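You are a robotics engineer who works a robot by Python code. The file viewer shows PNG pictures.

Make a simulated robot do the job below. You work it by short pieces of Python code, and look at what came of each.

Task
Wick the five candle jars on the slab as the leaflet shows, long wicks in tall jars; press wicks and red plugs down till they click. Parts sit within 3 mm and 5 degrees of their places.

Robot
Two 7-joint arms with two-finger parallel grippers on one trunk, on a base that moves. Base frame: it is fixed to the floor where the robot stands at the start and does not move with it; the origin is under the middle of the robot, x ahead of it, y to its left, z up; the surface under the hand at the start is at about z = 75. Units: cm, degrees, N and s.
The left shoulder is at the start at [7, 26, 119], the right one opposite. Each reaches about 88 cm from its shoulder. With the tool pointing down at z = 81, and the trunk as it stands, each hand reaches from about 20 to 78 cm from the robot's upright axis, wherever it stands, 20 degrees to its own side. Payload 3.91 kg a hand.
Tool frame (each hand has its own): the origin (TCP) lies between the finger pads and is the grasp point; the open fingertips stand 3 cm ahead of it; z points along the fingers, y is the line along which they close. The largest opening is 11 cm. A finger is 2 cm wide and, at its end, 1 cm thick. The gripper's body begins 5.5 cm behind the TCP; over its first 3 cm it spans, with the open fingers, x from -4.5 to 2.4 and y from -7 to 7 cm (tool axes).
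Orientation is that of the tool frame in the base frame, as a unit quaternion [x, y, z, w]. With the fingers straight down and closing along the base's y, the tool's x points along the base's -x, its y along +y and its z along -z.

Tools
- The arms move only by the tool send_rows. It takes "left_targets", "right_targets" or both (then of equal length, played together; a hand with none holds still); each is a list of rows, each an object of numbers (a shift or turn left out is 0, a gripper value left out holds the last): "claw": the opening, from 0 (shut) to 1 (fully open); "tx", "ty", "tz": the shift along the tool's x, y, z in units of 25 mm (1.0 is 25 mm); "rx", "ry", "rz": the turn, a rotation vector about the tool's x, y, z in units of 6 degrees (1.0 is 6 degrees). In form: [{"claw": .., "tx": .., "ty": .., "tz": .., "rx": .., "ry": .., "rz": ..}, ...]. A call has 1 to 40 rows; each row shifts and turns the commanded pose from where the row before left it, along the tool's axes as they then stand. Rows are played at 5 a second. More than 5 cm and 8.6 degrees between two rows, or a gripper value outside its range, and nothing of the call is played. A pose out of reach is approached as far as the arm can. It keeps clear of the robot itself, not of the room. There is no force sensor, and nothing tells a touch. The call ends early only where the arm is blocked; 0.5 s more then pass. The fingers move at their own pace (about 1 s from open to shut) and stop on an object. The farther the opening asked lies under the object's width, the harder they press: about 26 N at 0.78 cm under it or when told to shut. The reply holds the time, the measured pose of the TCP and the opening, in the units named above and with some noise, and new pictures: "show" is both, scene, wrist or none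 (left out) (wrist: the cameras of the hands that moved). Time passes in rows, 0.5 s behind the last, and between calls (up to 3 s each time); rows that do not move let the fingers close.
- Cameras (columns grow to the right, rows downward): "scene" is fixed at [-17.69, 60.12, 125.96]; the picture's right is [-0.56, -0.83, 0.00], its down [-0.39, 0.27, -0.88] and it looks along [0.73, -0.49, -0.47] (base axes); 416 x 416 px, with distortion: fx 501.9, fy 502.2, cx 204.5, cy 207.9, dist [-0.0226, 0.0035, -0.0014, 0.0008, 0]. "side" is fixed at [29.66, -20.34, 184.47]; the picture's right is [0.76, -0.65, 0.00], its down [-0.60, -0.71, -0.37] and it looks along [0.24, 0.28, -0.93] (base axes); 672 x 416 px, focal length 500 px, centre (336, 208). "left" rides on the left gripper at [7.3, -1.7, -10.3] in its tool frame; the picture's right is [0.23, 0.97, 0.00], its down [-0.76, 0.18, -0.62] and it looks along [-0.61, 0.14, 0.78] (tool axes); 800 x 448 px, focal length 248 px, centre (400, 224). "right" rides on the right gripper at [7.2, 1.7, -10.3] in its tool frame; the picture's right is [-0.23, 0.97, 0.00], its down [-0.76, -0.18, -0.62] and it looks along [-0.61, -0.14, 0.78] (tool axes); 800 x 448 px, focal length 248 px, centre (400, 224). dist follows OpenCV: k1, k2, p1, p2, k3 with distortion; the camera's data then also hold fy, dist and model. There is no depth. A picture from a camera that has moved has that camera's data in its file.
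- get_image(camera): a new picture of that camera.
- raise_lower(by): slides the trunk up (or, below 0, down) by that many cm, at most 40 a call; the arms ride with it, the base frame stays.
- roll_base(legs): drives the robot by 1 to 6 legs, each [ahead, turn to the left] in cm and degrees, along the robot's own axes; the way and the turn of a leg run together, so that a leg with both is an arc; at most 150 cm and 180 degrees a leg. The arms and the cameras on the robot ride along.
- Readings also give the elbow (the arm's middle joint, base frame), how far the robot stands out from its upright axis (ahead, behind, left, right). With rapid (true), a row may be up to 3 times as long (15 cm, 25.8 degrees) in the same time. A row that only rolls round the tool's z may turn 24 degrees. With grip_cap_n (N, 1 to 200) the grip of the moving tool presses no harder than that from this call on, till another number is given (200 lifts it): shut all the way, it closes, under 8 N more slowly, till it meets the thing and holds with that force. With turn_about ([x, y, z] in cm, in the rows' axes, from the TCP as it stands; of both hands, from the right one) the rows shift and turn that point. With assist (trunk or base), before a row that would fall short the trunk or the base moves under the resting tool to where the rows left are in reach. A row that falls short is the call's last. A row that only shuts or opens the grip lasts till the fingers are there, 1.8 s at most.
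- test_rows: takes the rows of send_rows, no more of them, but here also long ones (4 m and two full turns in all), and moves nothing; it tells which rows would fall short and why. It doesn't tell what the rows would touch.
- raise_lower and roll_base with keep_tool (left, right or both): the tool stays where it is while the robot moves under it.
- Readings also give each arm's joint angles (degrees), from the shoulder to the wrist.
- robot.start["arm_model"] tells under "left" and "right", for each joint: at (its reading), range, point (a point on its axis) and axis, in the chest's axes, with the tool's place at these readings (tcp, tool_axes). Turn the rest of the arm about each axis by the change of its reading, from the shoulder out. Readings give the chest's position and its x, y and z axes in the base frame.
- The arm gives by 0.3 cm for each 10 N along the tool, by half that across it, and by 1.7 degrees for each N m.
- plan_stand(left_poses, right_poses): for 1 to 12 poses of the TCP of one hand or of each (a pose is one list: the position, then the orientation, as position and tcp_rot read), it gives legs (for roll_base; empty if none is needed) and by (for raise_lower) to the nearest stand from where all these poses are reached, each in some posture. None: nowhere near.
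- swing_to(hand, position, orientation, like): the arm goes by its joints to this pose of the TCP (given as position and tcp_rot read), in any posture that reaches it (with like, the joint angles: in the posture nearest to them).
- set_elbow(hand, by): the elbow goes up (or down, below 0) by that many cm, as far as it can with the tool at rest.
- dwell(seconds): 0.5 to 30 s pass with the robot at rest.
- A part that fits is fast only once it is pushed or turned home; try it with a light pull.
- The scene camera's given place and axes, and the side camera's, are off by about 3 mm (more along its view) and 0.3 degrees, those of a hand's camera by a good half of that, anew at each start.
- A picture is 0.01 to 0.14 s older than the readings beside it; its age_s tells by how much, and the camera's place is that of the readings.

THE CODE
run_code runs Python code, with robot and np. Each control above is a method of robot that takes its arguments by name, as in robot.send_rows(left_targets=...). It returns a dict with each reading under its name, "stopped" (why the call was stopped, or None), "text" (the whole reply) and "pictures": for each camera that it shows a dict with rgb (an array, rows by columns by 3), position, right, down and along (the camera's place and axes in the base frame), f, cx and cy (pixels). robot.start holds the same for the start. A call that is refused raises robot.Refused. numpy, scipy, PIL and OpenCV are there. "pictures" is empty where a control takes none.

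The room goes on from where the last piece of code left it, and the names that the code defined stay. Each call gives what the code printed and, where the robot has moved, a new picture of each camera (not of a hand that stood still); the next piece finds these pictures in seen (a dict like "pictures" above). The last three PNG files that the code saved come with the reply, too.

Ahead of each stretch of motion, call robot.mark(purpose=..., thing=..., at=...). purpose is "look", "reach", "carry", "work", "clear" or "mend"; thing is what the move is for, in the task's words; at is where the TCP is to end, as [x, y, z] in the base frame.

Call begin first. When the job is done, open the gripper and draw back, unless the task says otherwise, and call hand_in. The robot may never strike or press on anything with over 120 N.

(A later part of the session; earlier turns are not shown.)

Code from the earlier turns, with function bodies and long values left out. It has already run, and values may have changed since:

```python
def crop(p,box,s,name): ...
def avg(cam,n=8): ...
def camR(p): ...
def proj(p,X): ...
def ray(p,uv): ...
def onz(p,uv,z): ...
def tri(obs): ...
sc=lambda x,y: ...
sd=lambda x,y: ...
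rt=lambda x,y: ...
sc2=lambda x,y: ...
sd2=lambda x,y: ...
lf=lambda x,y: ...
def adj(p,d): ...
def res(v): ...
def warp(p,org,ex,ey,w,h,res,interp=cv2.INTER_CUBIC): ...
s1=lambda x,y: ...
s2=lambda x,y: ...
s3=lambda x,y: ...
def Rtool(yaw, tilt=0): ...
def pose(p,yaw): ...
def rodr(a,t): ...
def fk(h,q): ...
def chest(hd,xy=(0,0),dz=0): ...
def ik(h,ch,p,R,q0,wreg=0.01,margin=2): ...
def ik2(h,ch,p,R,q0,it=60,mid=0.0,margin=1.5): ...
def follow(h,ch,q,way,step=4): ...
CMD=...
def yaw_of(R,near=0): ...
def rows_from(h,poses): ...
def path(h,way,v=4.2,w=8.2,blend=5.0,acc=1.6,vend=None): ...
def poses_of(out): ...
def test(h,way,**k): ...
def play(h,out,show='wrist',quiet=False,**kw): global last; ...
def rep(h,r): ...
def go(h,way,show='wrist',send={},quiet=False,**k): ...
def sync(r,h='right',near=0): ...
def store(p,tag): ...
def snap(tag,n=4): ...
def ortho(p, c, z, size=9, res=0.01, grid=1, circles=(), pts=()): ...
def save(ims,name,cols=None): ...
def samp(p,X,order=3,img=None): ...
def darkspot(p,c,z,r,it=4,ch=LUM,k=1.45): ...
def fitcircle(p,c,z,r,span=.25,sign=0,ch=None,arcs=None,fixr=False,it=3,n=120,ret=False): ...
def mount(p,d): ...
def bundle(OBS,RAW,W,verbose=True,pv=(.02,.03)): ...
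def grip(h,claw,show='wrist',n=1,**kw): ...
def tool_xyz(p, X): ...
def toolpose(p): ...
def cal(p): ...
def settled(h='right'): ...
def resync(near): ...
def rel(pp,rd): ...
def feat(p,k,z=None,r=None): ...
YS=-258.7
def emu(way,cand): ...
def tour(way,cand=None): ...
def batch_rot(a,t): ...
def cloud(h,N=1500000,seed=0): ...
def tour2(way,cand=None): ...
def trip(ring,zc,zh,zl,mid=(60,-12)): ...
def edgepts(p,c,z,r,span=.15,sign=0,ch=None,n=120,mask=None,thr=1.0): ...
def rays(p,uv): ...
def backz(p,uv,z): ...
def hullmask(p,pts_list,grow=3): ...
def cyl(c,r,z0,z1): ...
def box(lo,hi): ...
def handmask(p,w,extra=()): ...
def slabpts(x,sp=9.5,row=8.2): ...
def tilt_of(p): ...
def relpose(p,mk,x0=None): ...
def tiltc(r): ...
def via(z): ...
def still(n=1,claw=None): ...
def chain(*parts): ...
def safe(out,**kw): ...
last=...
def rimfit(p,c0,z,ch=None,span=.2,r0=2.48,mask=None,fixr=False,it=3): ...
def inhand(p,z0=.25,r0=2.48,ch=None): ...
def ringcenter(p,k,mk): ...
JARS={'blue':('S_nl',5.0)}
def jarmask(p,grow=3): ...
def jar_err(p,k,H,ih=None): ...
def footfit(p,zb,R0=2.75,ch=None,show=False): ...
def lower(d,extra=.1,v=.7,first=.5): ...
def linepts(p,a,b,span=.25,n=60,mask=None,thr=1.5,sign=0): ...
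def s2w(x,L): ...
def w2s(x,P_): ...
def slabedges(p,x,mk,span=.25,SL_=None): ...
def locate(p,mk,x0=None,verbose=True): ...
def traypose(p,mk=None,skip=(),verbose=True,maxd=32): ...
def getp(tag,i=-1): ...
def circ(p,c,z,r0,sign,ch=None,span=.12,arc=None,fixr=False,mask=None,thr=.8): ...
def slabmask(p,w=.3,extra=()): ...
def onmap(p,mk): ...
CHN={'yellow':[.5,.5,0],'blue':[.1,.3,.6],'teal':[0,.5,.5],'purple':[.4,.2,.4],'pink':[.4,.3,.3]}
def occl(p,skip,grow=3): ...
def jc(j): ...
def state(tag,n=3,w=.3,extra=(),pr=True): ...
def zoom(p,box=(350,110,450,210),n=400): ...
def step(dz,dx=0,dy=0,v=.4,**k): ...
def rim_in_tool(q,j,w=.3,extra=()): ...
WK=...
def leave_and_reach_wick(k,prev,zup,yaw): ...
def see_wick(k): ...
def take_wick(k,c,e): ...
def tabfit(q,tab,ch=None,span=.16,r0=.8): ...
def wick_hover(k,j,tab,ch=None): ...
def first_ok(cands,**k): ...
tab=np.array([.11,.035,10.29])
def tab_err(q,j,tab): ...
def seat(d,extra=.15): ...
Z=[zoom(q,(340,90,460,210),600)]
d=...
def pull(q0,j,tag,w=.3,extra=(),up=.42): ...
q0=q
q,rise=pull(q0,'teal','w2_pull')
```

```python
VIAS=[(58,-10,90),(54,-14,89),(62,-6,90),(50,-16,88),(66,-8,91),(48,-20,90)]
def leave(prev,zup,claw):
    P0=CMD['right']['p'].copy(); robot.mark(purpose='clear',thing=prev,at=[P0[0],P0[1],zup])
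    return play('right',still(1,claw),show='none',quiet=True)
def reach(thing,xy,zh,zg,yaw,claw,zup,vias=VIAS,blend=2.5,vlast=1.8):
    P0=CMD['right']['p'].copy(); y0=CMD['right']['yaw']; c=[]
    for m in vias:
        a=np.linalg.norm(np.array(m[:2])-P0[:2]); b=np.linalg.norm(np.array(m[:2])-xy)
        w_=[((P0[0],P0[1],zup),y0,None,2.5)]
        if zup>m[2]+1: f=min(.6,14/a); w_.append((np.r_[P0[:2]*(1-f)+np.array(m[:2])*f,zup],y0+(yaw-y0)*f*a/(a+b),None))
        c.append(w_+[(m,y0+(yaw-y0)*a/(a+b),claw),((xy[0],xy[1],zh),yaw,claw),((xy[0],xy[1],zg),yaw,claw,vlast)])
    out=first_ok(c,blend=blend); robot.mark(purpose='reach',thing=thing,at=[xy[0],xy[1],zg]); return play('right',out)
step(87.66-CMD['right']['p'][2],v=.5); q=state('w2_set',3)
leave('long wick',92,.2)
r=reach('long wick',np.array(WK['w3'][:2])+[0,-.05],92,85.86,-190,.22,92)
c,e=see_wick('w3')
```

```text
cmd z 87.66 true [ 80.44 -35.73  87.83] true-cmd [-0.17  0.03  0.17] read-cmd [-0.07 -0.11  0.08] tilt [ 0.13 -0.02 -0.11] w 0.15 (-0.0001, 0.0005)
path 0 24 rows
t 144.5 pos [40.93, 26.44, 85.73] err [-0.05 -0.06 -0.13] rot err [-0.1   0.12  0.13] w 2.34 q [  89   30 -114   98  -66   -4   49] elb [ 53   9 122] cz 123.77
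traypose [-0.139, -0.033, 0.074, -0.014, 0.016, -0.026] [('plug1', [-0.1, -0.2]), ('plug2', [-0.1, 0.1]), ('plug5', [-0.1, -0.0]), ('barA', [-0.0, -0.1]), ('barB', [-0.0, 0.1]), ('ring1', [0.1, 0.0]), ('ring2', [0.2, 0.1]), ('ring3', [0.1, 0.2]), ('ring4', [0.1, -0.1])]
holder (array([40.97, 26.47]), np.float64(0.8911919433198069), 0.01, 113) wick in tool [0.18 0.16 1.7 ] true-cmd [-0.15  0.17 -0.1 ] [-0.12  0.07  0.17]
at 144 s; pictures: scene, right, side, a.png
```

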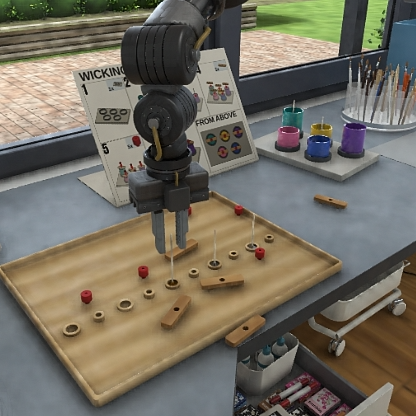

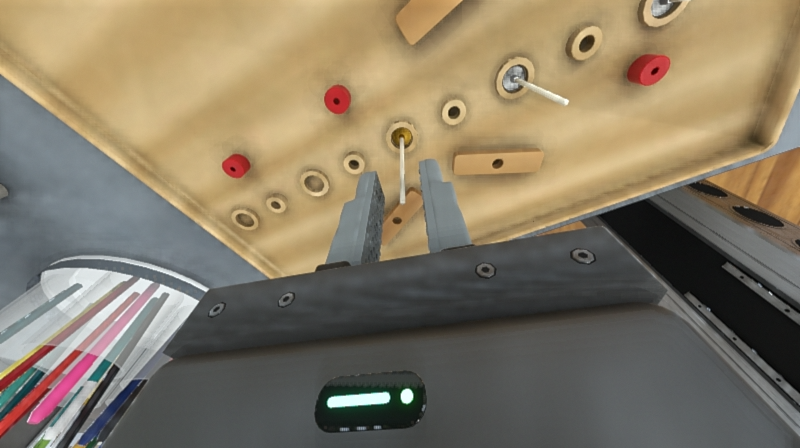

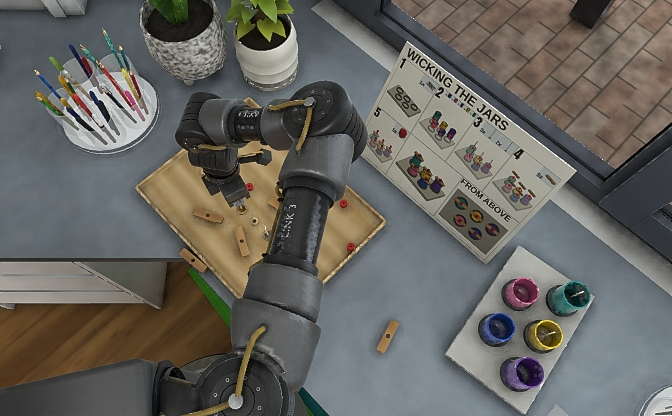

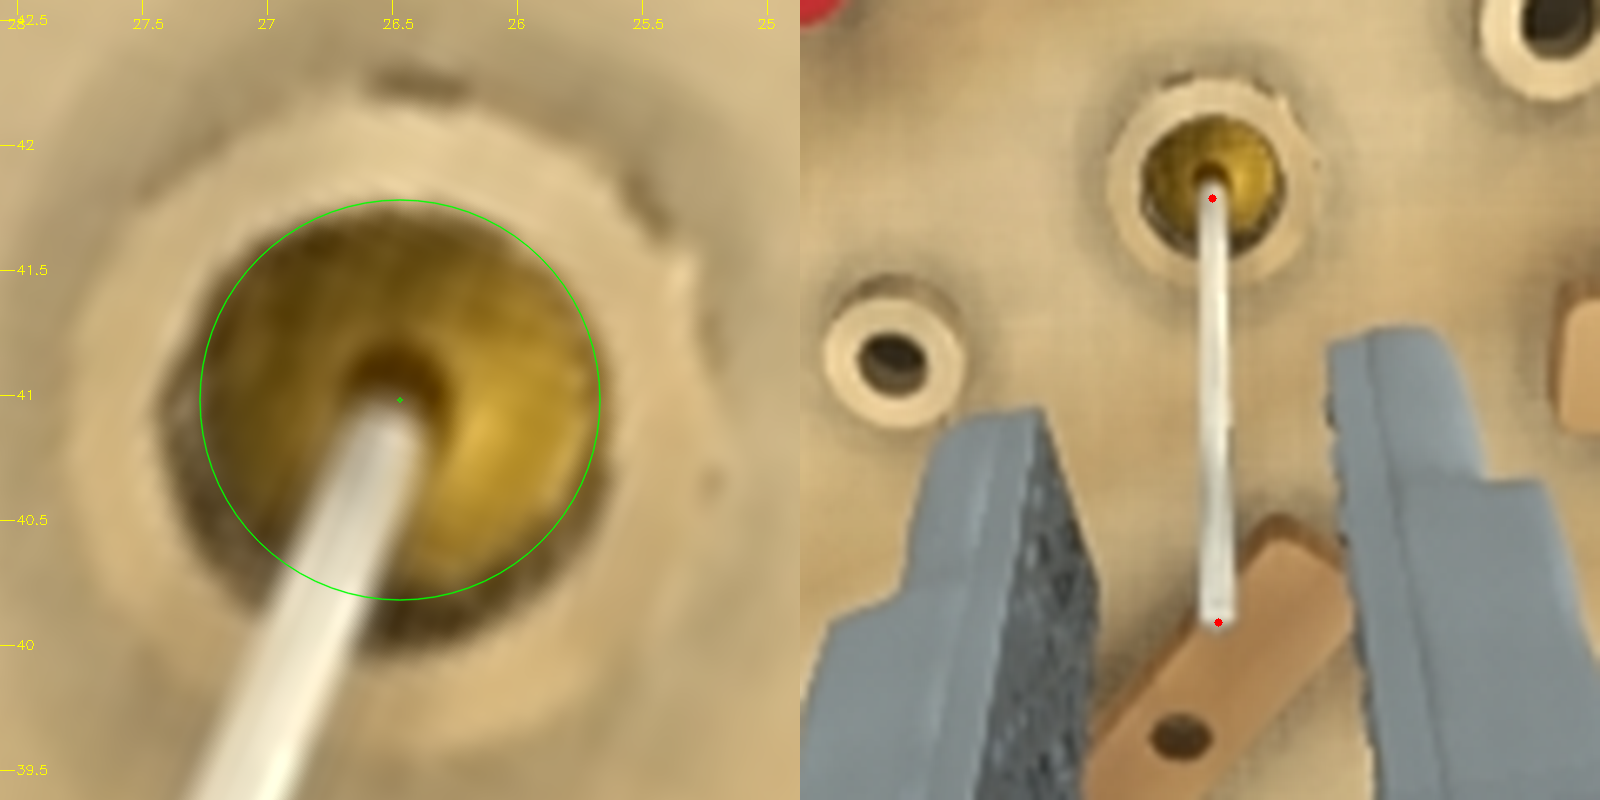

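```python
tab=take_wick('w3',c,e)
P1=CMD['right']['p'].copy(); x_,y_=jc('purple')
robot.mark(purpose='carry',thing='long wick',at=[x_,y_,87.7])
cands=[[((P1[0],P1[1],89.5),None,0,2.5),((52,15,90),-203,0),(m,-230,0),(m2,-248,0),((x_,y_,96.8),YS,0),((x_,y_,89.1),YS,0,1.8)] for m,m2 in [((56,-12,90.5),(59,-30,96)),((54,-14,89.5),(58,-30,95.5)),((50,-14,89),(56,-30,95))]]
r=play('right',first_ok(cands,blend=2))
q,tb,tb2,rc=wick_hover('w3','purple',tab,ch=[.6,.4,-.3])
```

```text
t 145.4 pos [41.05, 26.28, 85.85] err [-0.06 -0.09 -0.01] rot err [0.   0.   0.13] w 0.16 q [  89   31 -114   98  -66   -4   49] elb [ 53   9 122] cz 123.77
traypose [-0.078, 0.094, -0.047, -0.017, 0.013, -0.026] [('plug1', [-0.1, -0.3]), ('plug2', [-0.1, 0.1]), ('plug5', [-0.1, -0.1]), ('barB', [-0.1, 0.2]), ('ring1', [0.1, -0.1]), ('ring2', [0.2, 0.1]), ('ring3', [0.0, 0.2]), ('ring4', [0.1, -0.1])]
tab in tool [ 0.03 -0.02 10.27] [-0.04  0.06  0.14]
path 0 24 rows
t 150.7 pos [61.81, -39.73, 89.12] err [-0.1  -0.    0.02] rot err [-0.25  0.06  0.15] w 0.16 q [  75  125 -110   94  -58    6   20] elb [ 42 -46 128] cz 123.77
  cmd z 89.10 true [ 61.89 -39.61  89.12] true-cmd [-0.01  0.12  0.02] read-cmd [-0.1  -0.    0.02] tilt [-0.1  0.1  0.1] w 0.16 (0.0001, -0.0001)
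tab fit (array([ 0.04,  0.05, 10.27]), np.float64(0.819), 0.016, 76) rim - map [ 0.02 -0.  ] (0.014, 68)
jar - tab (kept) [ 0.01 -0.08] (fit) [ 0.07 -0.05] tab bottom z 78.67676937867172
at 151 s; pictures: scene, right, side, a.png
```

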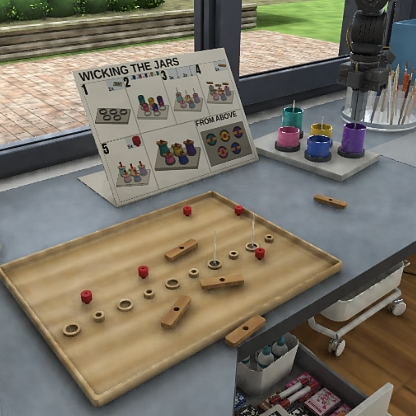

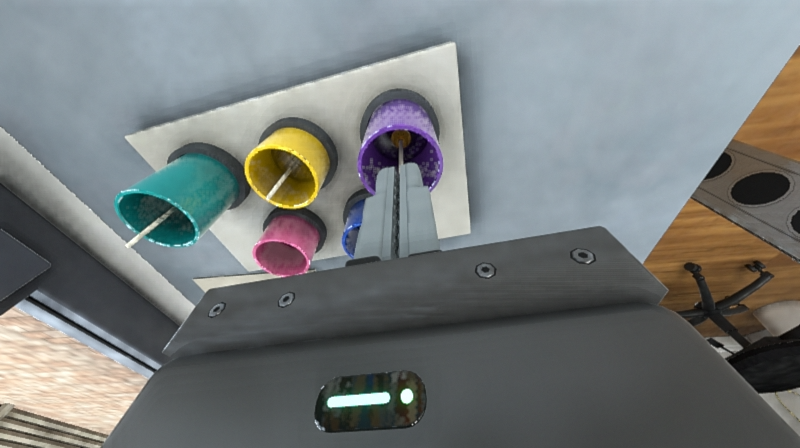

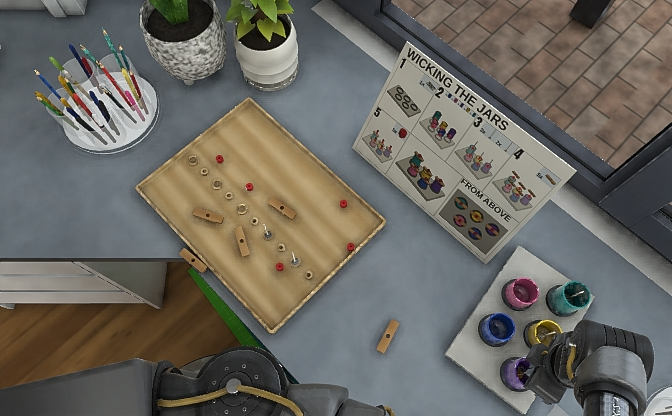

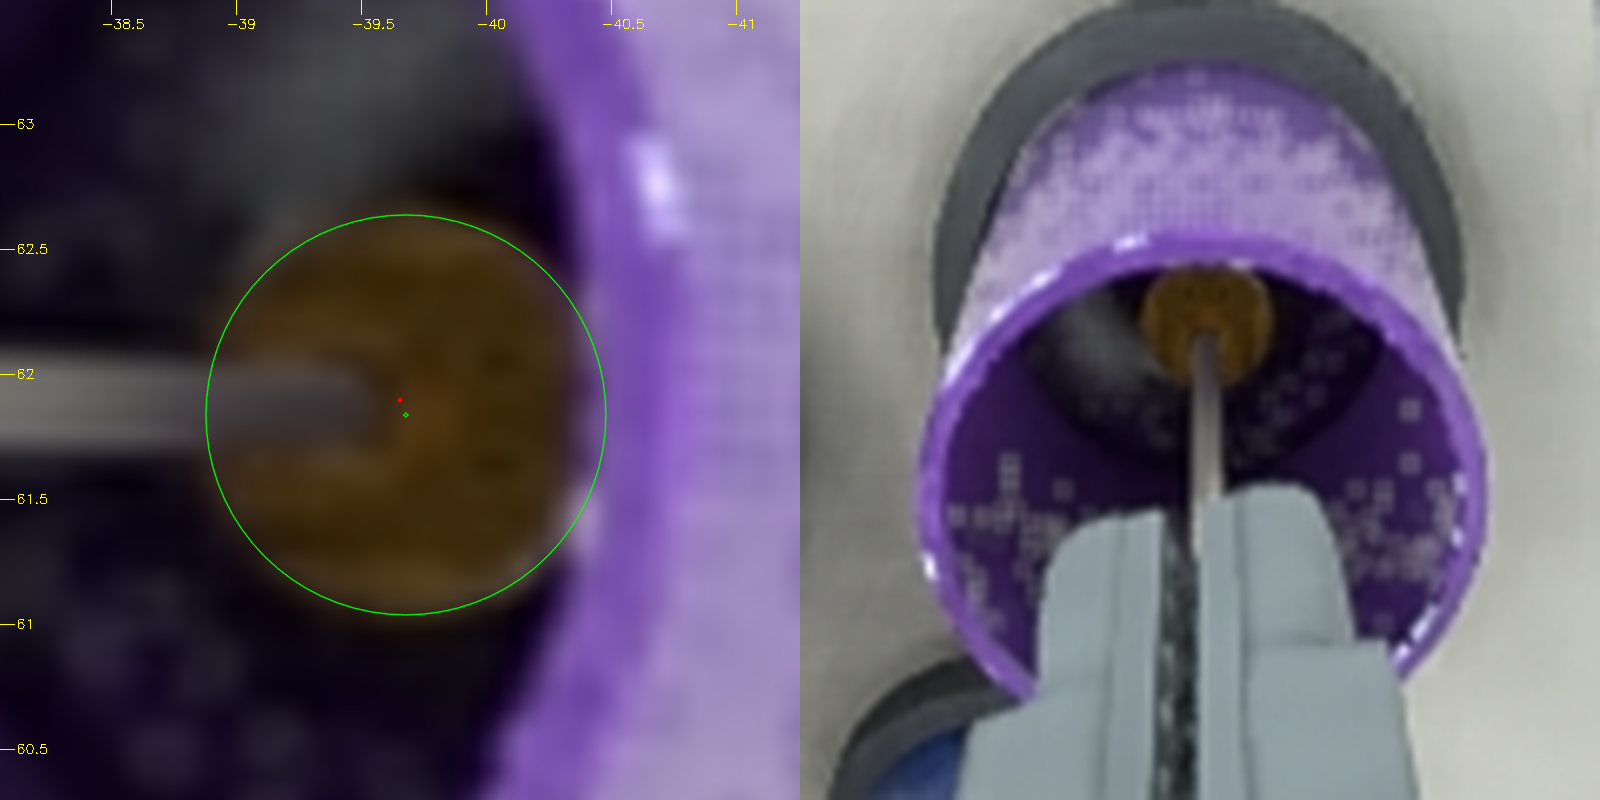

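```python
def wick_home(k,j,q,tab):
    d=tab_err(q,j,tab); robot.mark(purpose='work',thing='long wick' if JARS[j][1]>6 else 'short wick',at=[float(jc(j)[0]),float(jc(j)[1]),float(CMD['right']['p'][2]+d[2])])
    seat(d); q=state(k+'_b',3); d=tab_err(q,j,tab)
    if d[2]<-.2: save([zoom(q,(340,90,460,210),800)],'a.png'); print('NOT SEATED'); return q,0
    dev=toolpose(q)[0][2]-CMD['right']['p'][2]; step(-(.8-dev),v=.25); q0=state(k+'_c',3); d=tab_err(q0,j,tab)
    q,rise=pull(q0,j,k+'_pull'); return q0,rise
tab=np.array([.045,.05,10.27])
q0,rise=wick_home('w3','purple',q,tab)
```

```text
jar - tab [ 0.08 -0.05] (rim - map [ 0.02 -0.  ] ) tab bottom z 78.68
  cmd z 87.63 true [ 61.91 -39.68  87.76] true-cmd [-0.07  0.1   0.13] read-cmd [-0.1  -0.07  0.06] tilt [-0.1   0.02  0.08] w 0.16 (-0.0002, 0.0001)
  jar - tab [ 0.05 -0.01] (rim - map [ 0.03 -0.06] ) tab bottom z 77.32
  cmd z 86.96 true [ 61.89 -39.62  87.75] true-cmd [-0.1   0.16  0.8 ] read-cmd [-0.15 -0.03  0.69] tilt [-0.33 -0.33  0.02] w 0.16 (0.0001, -0.0023)
  jar - tab [ 0.01 -0.02] (rim - map [ 0.03 -0.04] ) tab bottom z 77.31
  cmd z 88.14 true [ 61.97 -39.69  88.03] true-cmd [-0.01  0.09 -0.11] read-cmd [ 0.01 -0.02 -0.07] tilt [ 0.03 -0.05  0.14] w 0.16 (0.0001, 0.0)
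  hand rose 0.28; rim pixel shift [0.85 0.29] if it had stayed [ 1.09 -1.49] jar rise by size 0.23
at 154 s; pictures: scene, right, side, a.png
```

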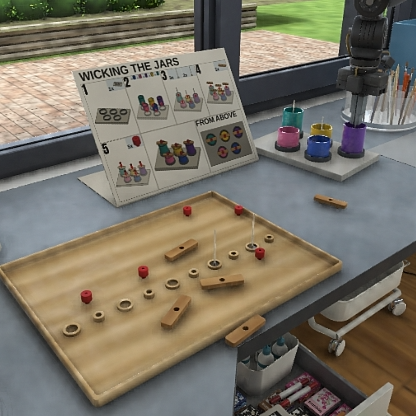

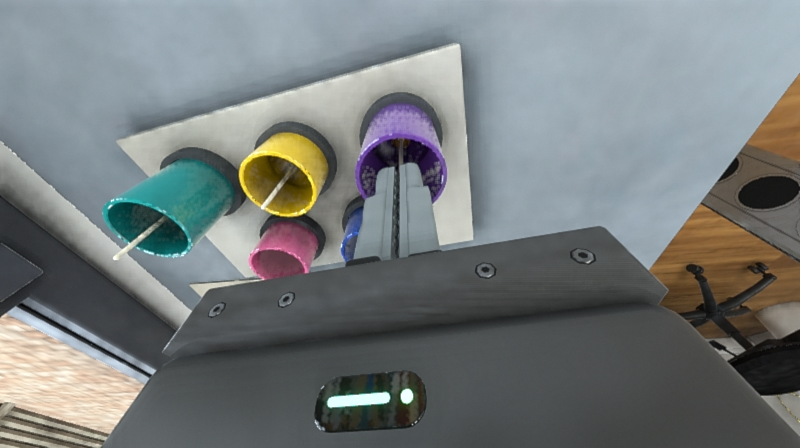

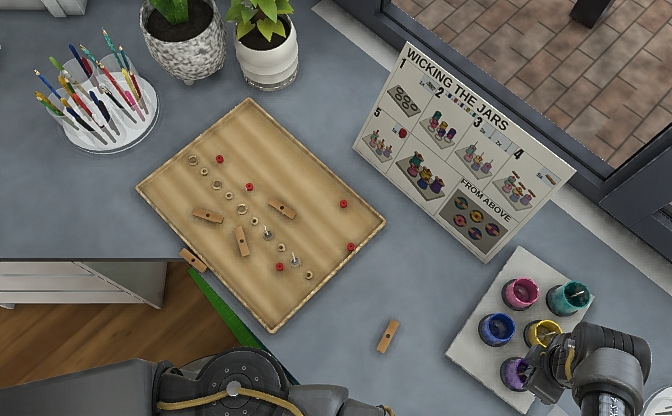

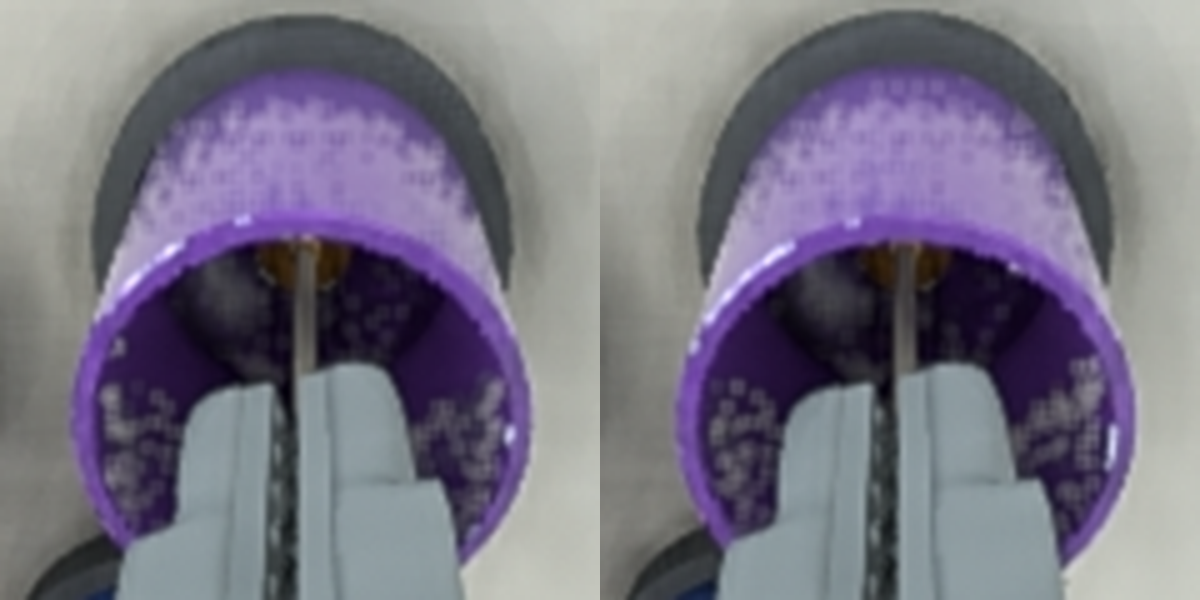

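```python
def set_back(q0): step(toolpose(q0)[0][2]-.13-CMD['right']['p'][2],v=.5)
set_back(q0); leave('long wick',92,.2)
r=reach('short wick',np.array([41.76,17.45]),90,83.36,-195,.22,92,vias=[(54,-14,89.5),(58,-10,90),(50,-16,88)])
c,e=see_wick('w4')
```

```text
path 0 21 rows
t 160.1 pos [41.69, 17.44, 83.39] err [-0.07 -0.01  0.03] rot err [ 0.1  -0.13 -0.06] w 2.44 q [  84   42 -113  113  -66  -15   56] elb [ 57   2 120] cz 124.22
traypose [-0.144, 0.031, -0.073, -0.081, 0.008, 0.063] [('plug1', [0.1, -0.1]), ('plug2', [0.0, 0.1]), ('plug5', [-0.1, 0.0]), ('barB', [0.1, 0.0]), ('barC', [-0.3, -0.2]), ('ring2', [0.2, -0.0]), ('ring4', [0.0, 0.1]), ('ring5', [0.0, -0.0])]
holder (array([41.72, 17.52]), np.float64(0.8927428569217372), 0.008, 118) wick in tool [ 0.05 -0.03  1.77] true-cmd [-0.09  0.05 -0.03] [-0.03 -0.1  -0.11]
at 160 s; pictures: scene, right, side, a.png
```

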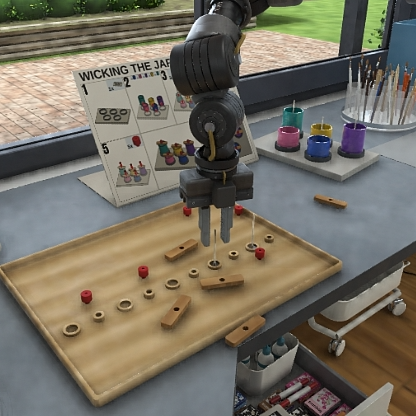

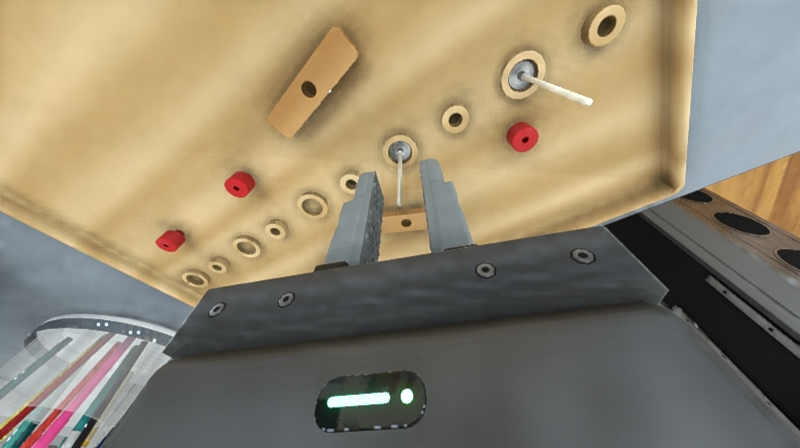

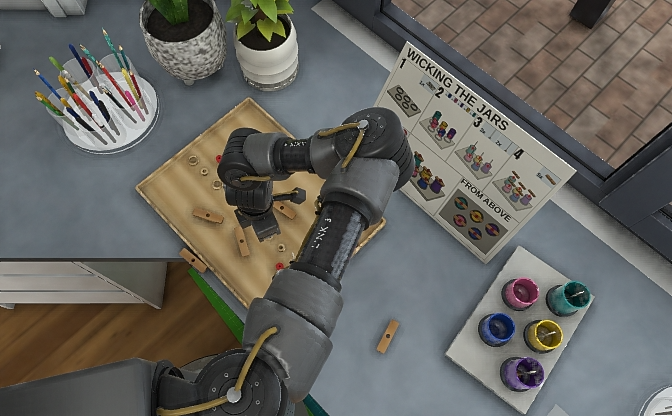

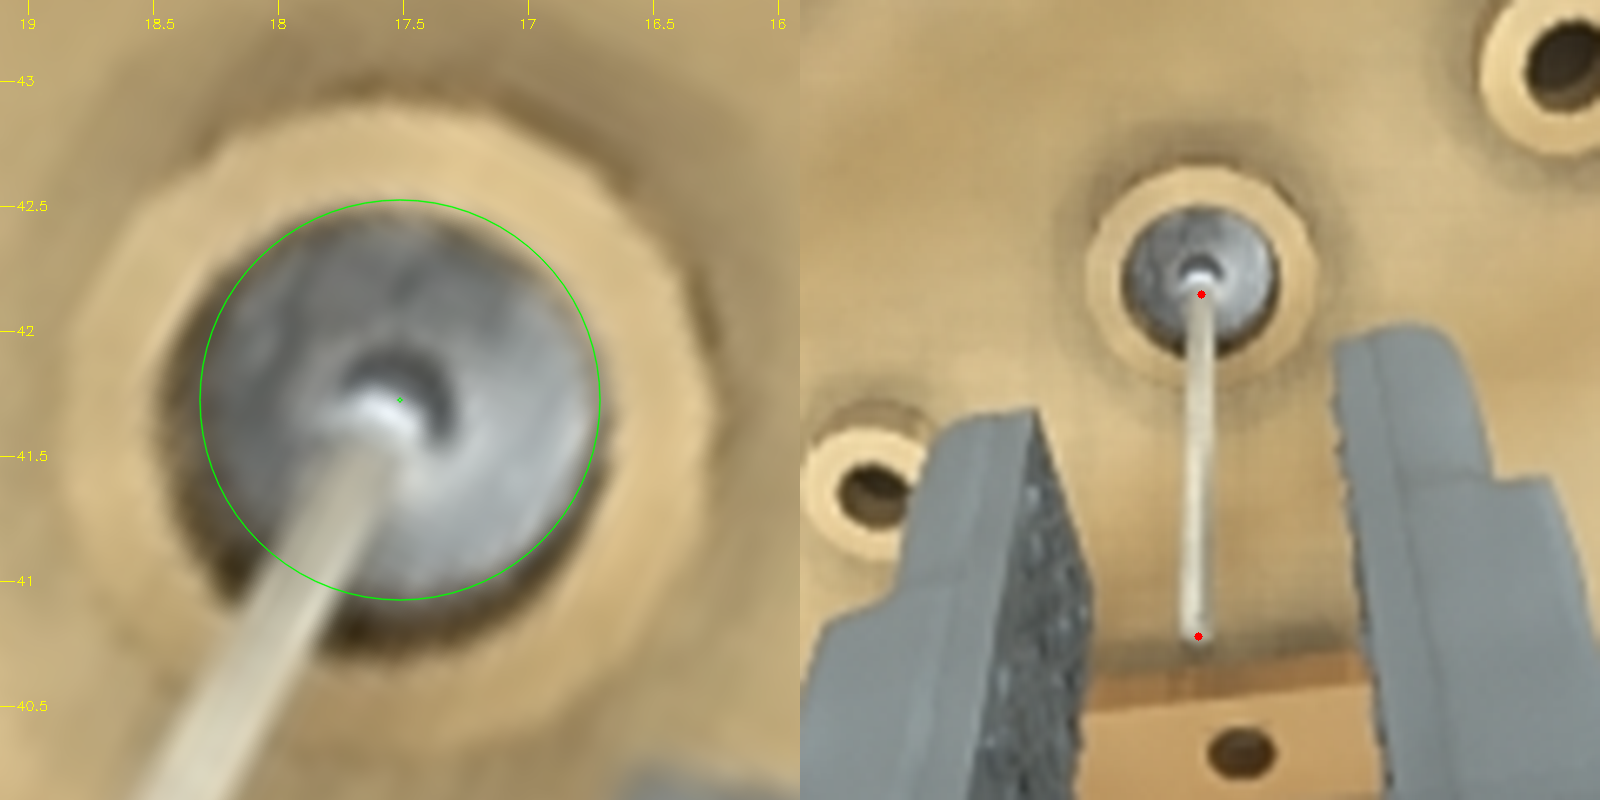

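```python
tab=take_wick('w4',c,e)
P1=CMD['right']['p'].copy(); x_,y_=jc('pink')
robot.mark(purpose='carry',thing='short wick',at=[x_,y_,85.3])
cands=[[((P1[0],P1[1],87.5),None,0,2.5),((52,9,88.5),-208,0),(m,-235,0),((x_,y_,92.3),YS,0),((x_,y_,86.6),YS,0,1.8)] for m in [(62,-12,90),(58,-14,89)]]
r=play('right',first_ok(cands,blend=2))
q,tb,tb2,rc=wick_hover('w4','pink',tab,ch=[0,.6,.4])
```

```text
t 160.7 pos [41.79, 17.52, 83.4] err [-0.01 -0.01  0.04] rot err [ 0.1  -0.13 -0.06] w 0.16 q [  84   42 -113  112  -66  -15   56] elb [ 57   2 120] cz 124.22
traypose [-0.144, 0.203, 0.017, -0.007, 0.014, 0.018] [('plug1', [0.0, -0.1]), ('plug2', [0.0, 0.1]), ('plug5', [-0.1, 0.1]), ('barC', [-0.2, -0.3]), ('ring2', [0.1, -0.0]), ('ring3', [0.2, 0.1]), ('ring4', [0.1, 0.1]), ('ring5', [-0.0, -0.0])]
tab in tool [-0.    0.08  7.74] [ 0.   -0.23 -0.11]
path 0 20 rows
t 165.1 pos [74.26, -28.82, 86.57] err [ 0.06  0.03 -0.03] rot err [ 0.18 -0.15  0.15] w 0.15 q [  67  101 -103   73  -56   14   26] elb [ 54 -34 125] cz 123.76
  cmd z 86.60 true [ 74.12 -28.82  86.63] true-cmd [-0.08  0.03  0.03] read-cmd [ 0.06  0.03 -0.03] tilt [ 0.27 -0.15  0.22] w 0.15 (0.0, 0.0003)
tab fit (array([-0.03,  0.03,  7.74]), np.float64(0.803), 0.01, 73) rim - map [-0.   -0.04] (0.021, 70)
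jar - tab (kept) [ 0.15 -0.06] (fit) [ 0.1 -0.1] tab bottom z 78.72711504579544
at 165 s; pictures: scene, right, side, a.png
```

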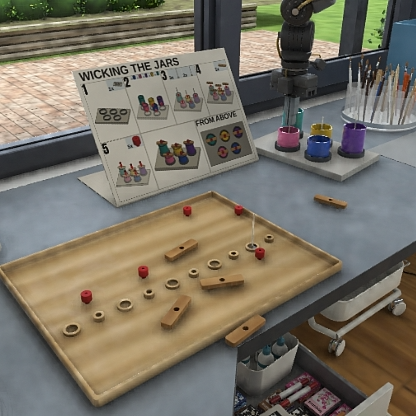

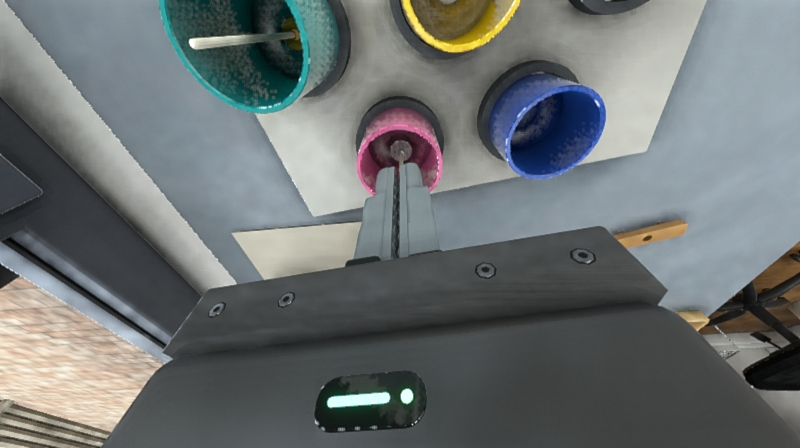

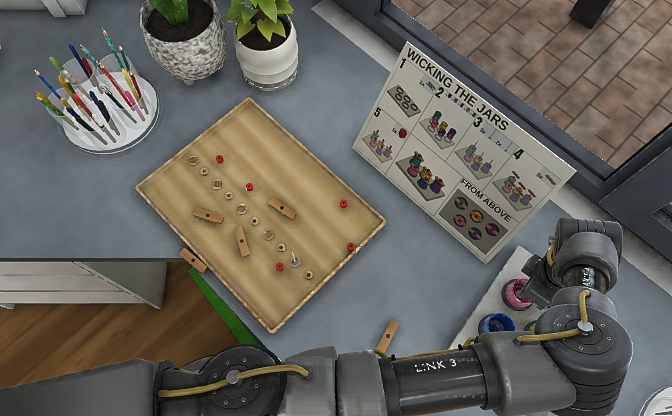

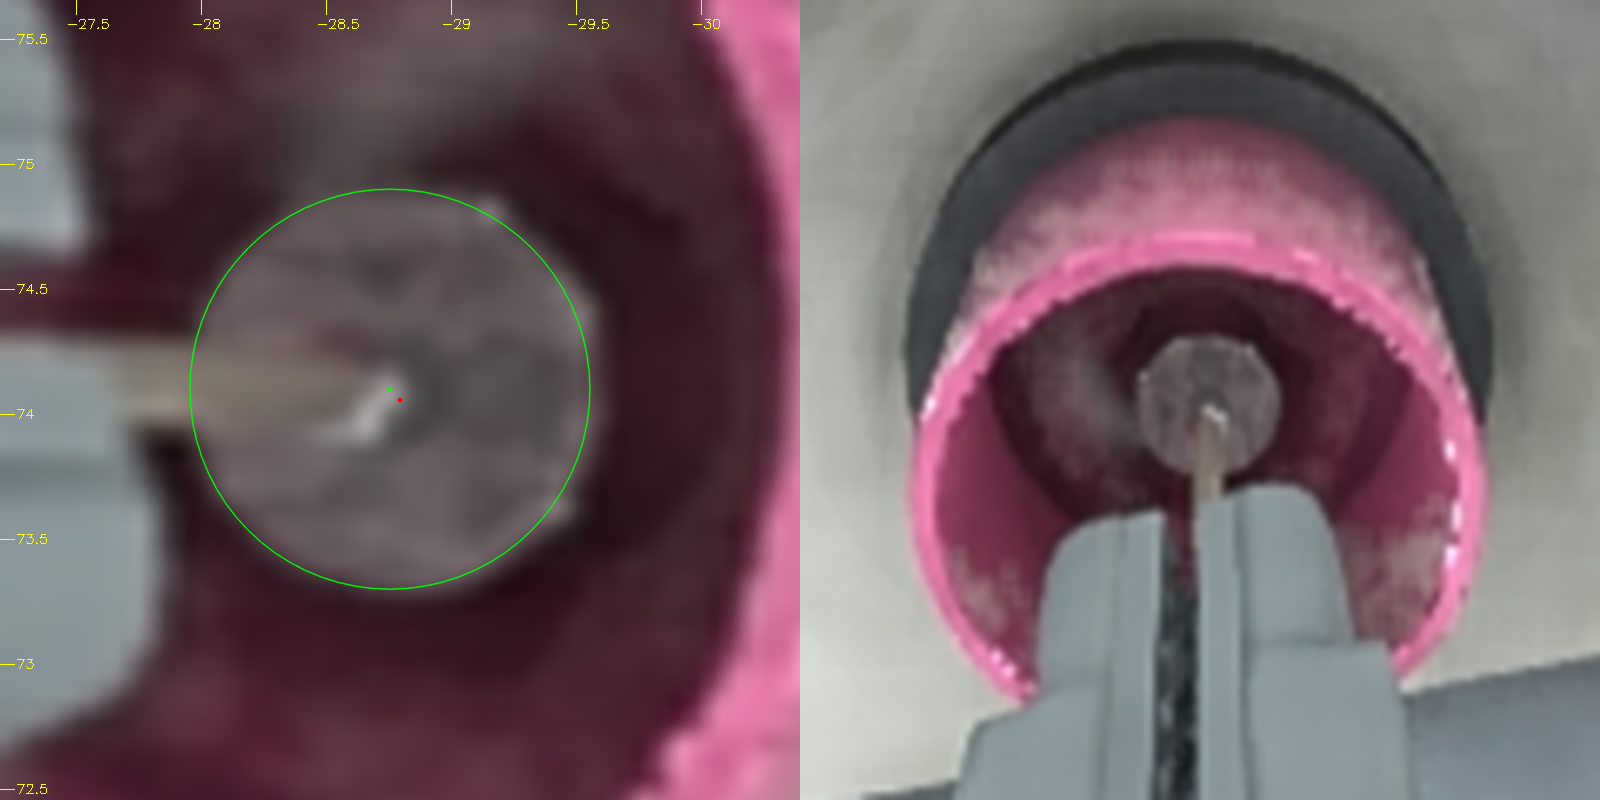

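```python
tab=np.array([-.01,.04,7.74])
q0,rise=wick_home('w4','pink',q,tab)
```

```text
jar - tab [ 0.1  -0.09] (rim - map [-0.   -0.04] ) tab bottom z 78.72
  cmd z 85.09 true [ 74.25 -28.86  85.32] true-cmd [-0.06  0.08  0.23] read-cmd [ 0.04 -0.02  0.25] tilt [ 0.1  -0.16  0.18] w 0.15 (0.0, -0.0002)
  jar - tab [-0.01 -0.02] (rim - map [ 0.04 -0.03] ) tab bottom z 77.41
  cmd z 84.52 true [ 74.21 -28.85  85.27] true-cmd [-0.1   0.09  0.75] read-cmd [-0.01 -0.03  0.81] tilt [ 0.11 -0.38  0.14] w 0.15 (0.0004, -0.0023)
  jar - tab [-0.01 -0.03] (rim - map [ 0.02 -0.04] ) tab bottom z 77.36
  cmd z 85.66 true [ 74.26 -28.89  85.72] true-cmd [-0.05  0.06  0.06] read-cmd [ 0.1   0.02 -0.08] tilt [ 0.21 -0.13  0.25] w 0.15 (0.0, -0.0001)
  hand rose 0.45; rim pixel shift [ 0.46 -0.42] if it had stayed [ 0.61 -3.14] jar rise by size 0.50
at 169 s; pictures: scene, right, side, a.png
```

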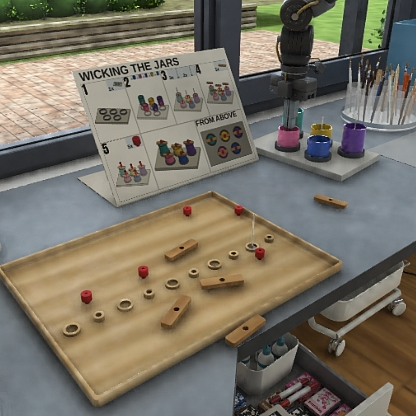

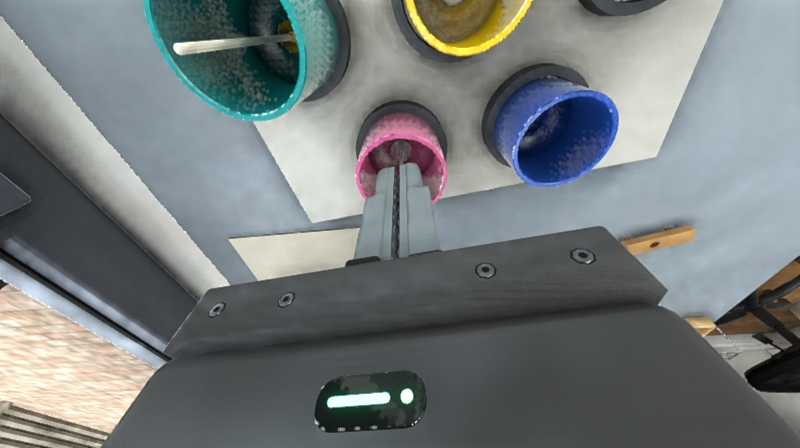

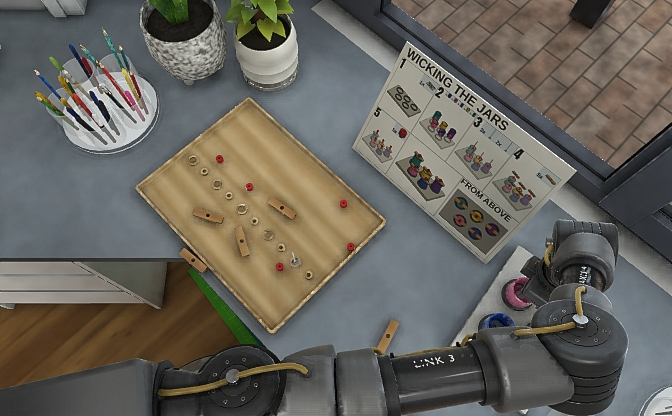

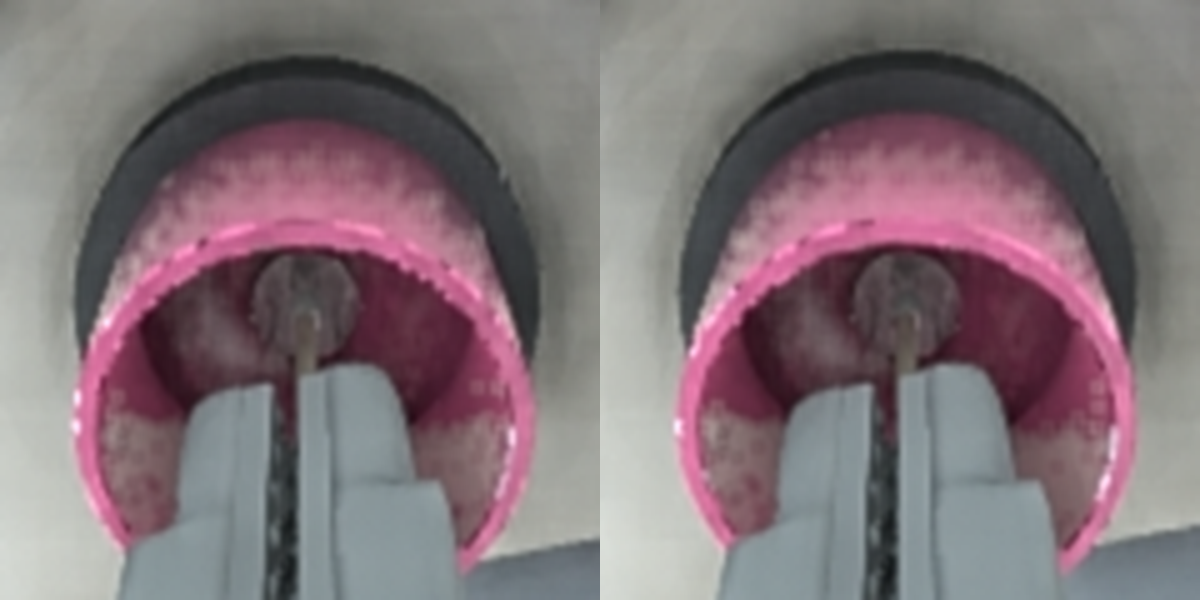

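```python
set_back(q0); leave('short wick',90,.2)
r=reach('short wick',np.array([42.55,8.55]),89.5,83.36,-200,.22,90,vias=[(58,-10,90),(54,-14,89.5),(50,-16,88)])
c,e=see_wick('w5')
```

```text
path 0 18 rows
t 174.2 pos [42.5, 8.6, 83.37] err [-0.05  0.05  0.01] rot err [ 0.11 -0.02 -0.15] w 2.43 q [  81   54 -113  126  -68  -22   61] elb [ 59  -5 119] cz 123.97
traypose [-0.065, 0.161, -0.008, -0.025, 0.024, -0.085] [('plug2', [0.0, -0.1]), ('plug5', [-0.0, 0.1]), ('barC', [-0.1, -0.3]), ('ring3', [0.1, 0.1]), ('ring5', [0.0, 0.1])]
holder (array([42.47,  8.55]), np.float64(0.8904481040236434), 0.008, 115) wick in tool [0.06 0.14 1.73] true-cmd [-0.08  0.15 -0.07] [-0.02 -0.03 -0.04]
at 174 s; pictures: scene, right, side, a.png
```

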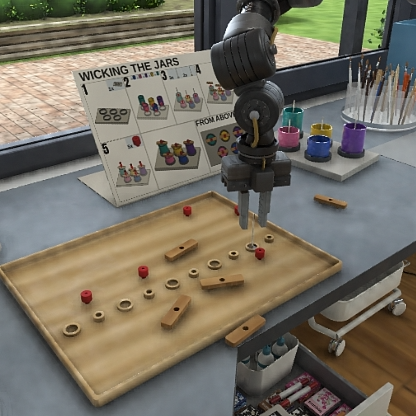

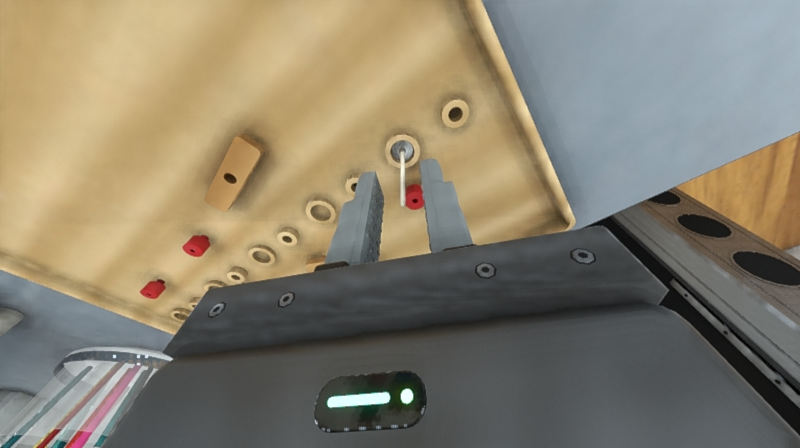

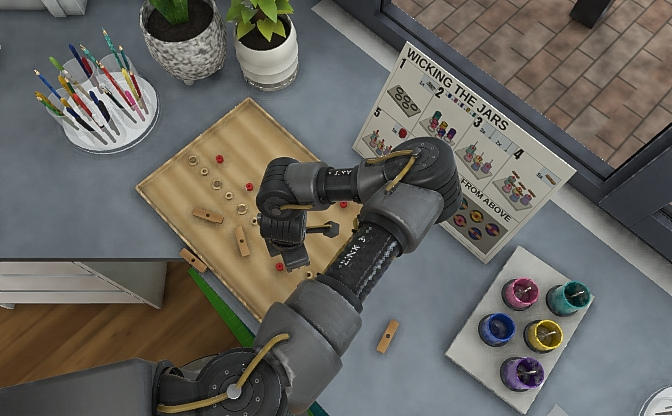

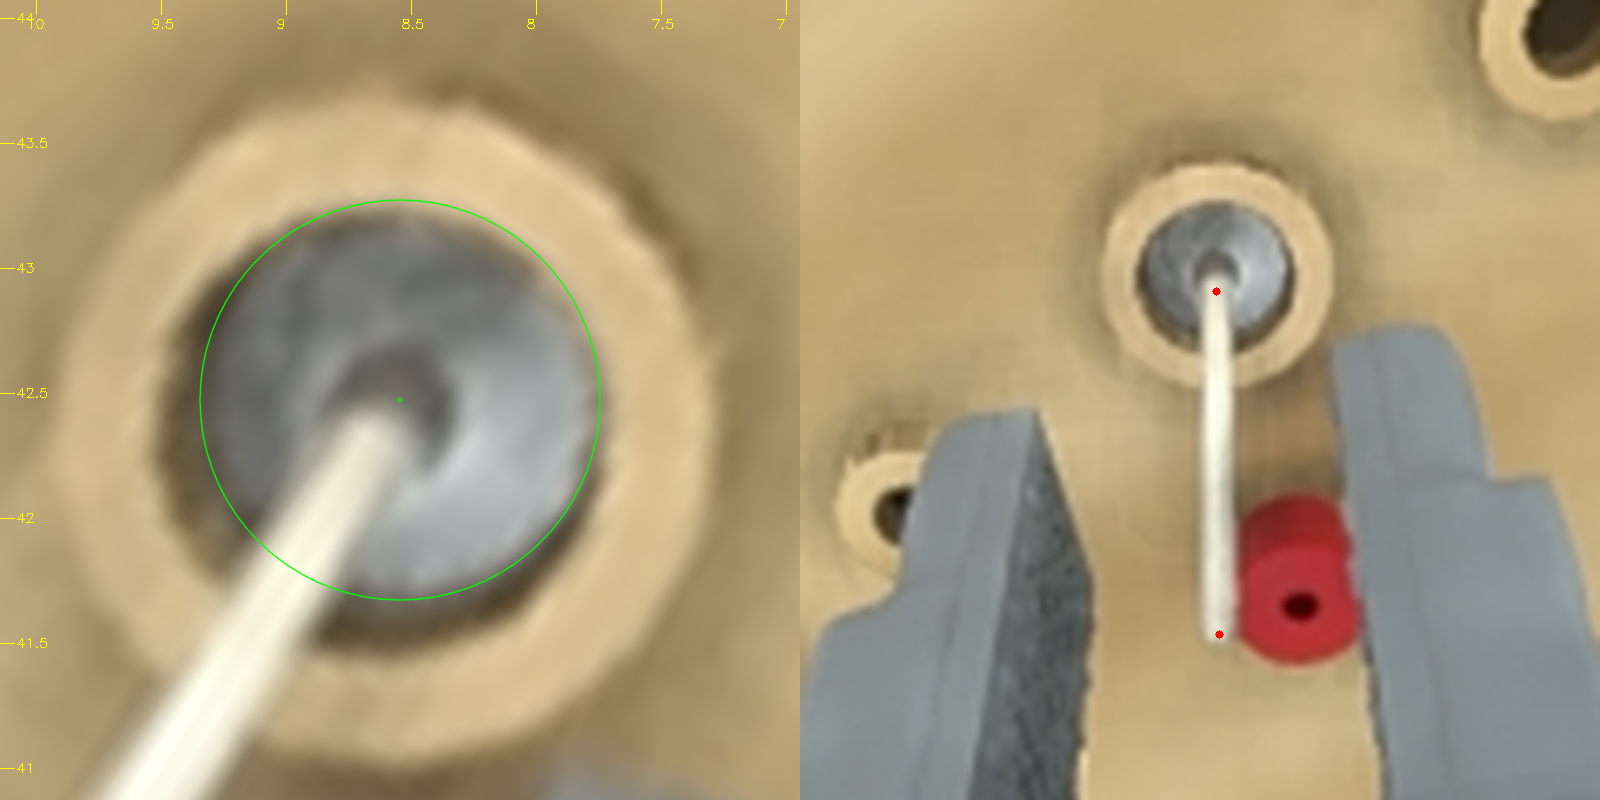

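```python
tab=take_wick('w5',c,e)
P1=CMD['right']['p'].copy(); x_,y_=jc('blue')
robot.mark(purpose='carry',thing='short wick',at=[x_,y_,85.3])
cands=[[((P1[0],P1[1],88),None,0,2.5),(m,-232,0),((x_,y_,92.3),YS,0),((x_,y_,86.6),YS,0,1.8)] for m in [(55,-13,90),(52,-14,89)]]
r=play('right',first_ok(cands,blend=2))
q,tb,tb2,rc=wick_hover('w5','blue',tab,ch=[.5,.5,0])
```

```text
t 175.0 pos [42.56, 8.45, 83.32] err [ 0.01 -0.01 -0.04] rot err [ 0.11 -0.02 -0.15] w 0.14 q [  81   54 -113  126  -68  -22   61] elb [ 59  -6 119] cz 123.96
traypose [-0.053, -0.082, 0.012, -0.05, 0.012, -0.034] [('plug2', [0.1, -0.0]), ('barC', [-0.3, -0.2]), ('ring3', [0.1, 0.0]), ('ring4', [0.0, 0.1]), ('ring5', [0.0, 0.1])]
tab in tool [-0.01  0.04  7.78] [ 0.08  0.09 -0.07]
path 0 17 rows
t 178.8 pos [65.14, -30.82, 86.66] err [ 0.17 -0.14  0.06] rot err [ 0.02 -0.16 -0.02] w 0.14 q [  80  114 -111   95  -59    2   31] elb [ 48 -42 125] cz 123.97
  cmd z 86.60 true [ 65.09 -30.7   86.62] true-cmd [ 0.12 -0.03  0.02] read-cmd [ 0.17 -0.14  0.06] tilt [ 0.16 -0.08  0.05] w 0.14 (0.0, 0.0004)
tab fit (array([-0.06,  0.04,  7.78]), np.float64(0.805), 0.011, 73) rim - map [-0.   -0.02] (0.022, 66)
jar - tab (kept) [-0.09 -0.  ] (fit) [-0.08 -0.04] tab bottom z 78.66584656423375
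at 179 s; pictures: scene, right, side, a.png
```

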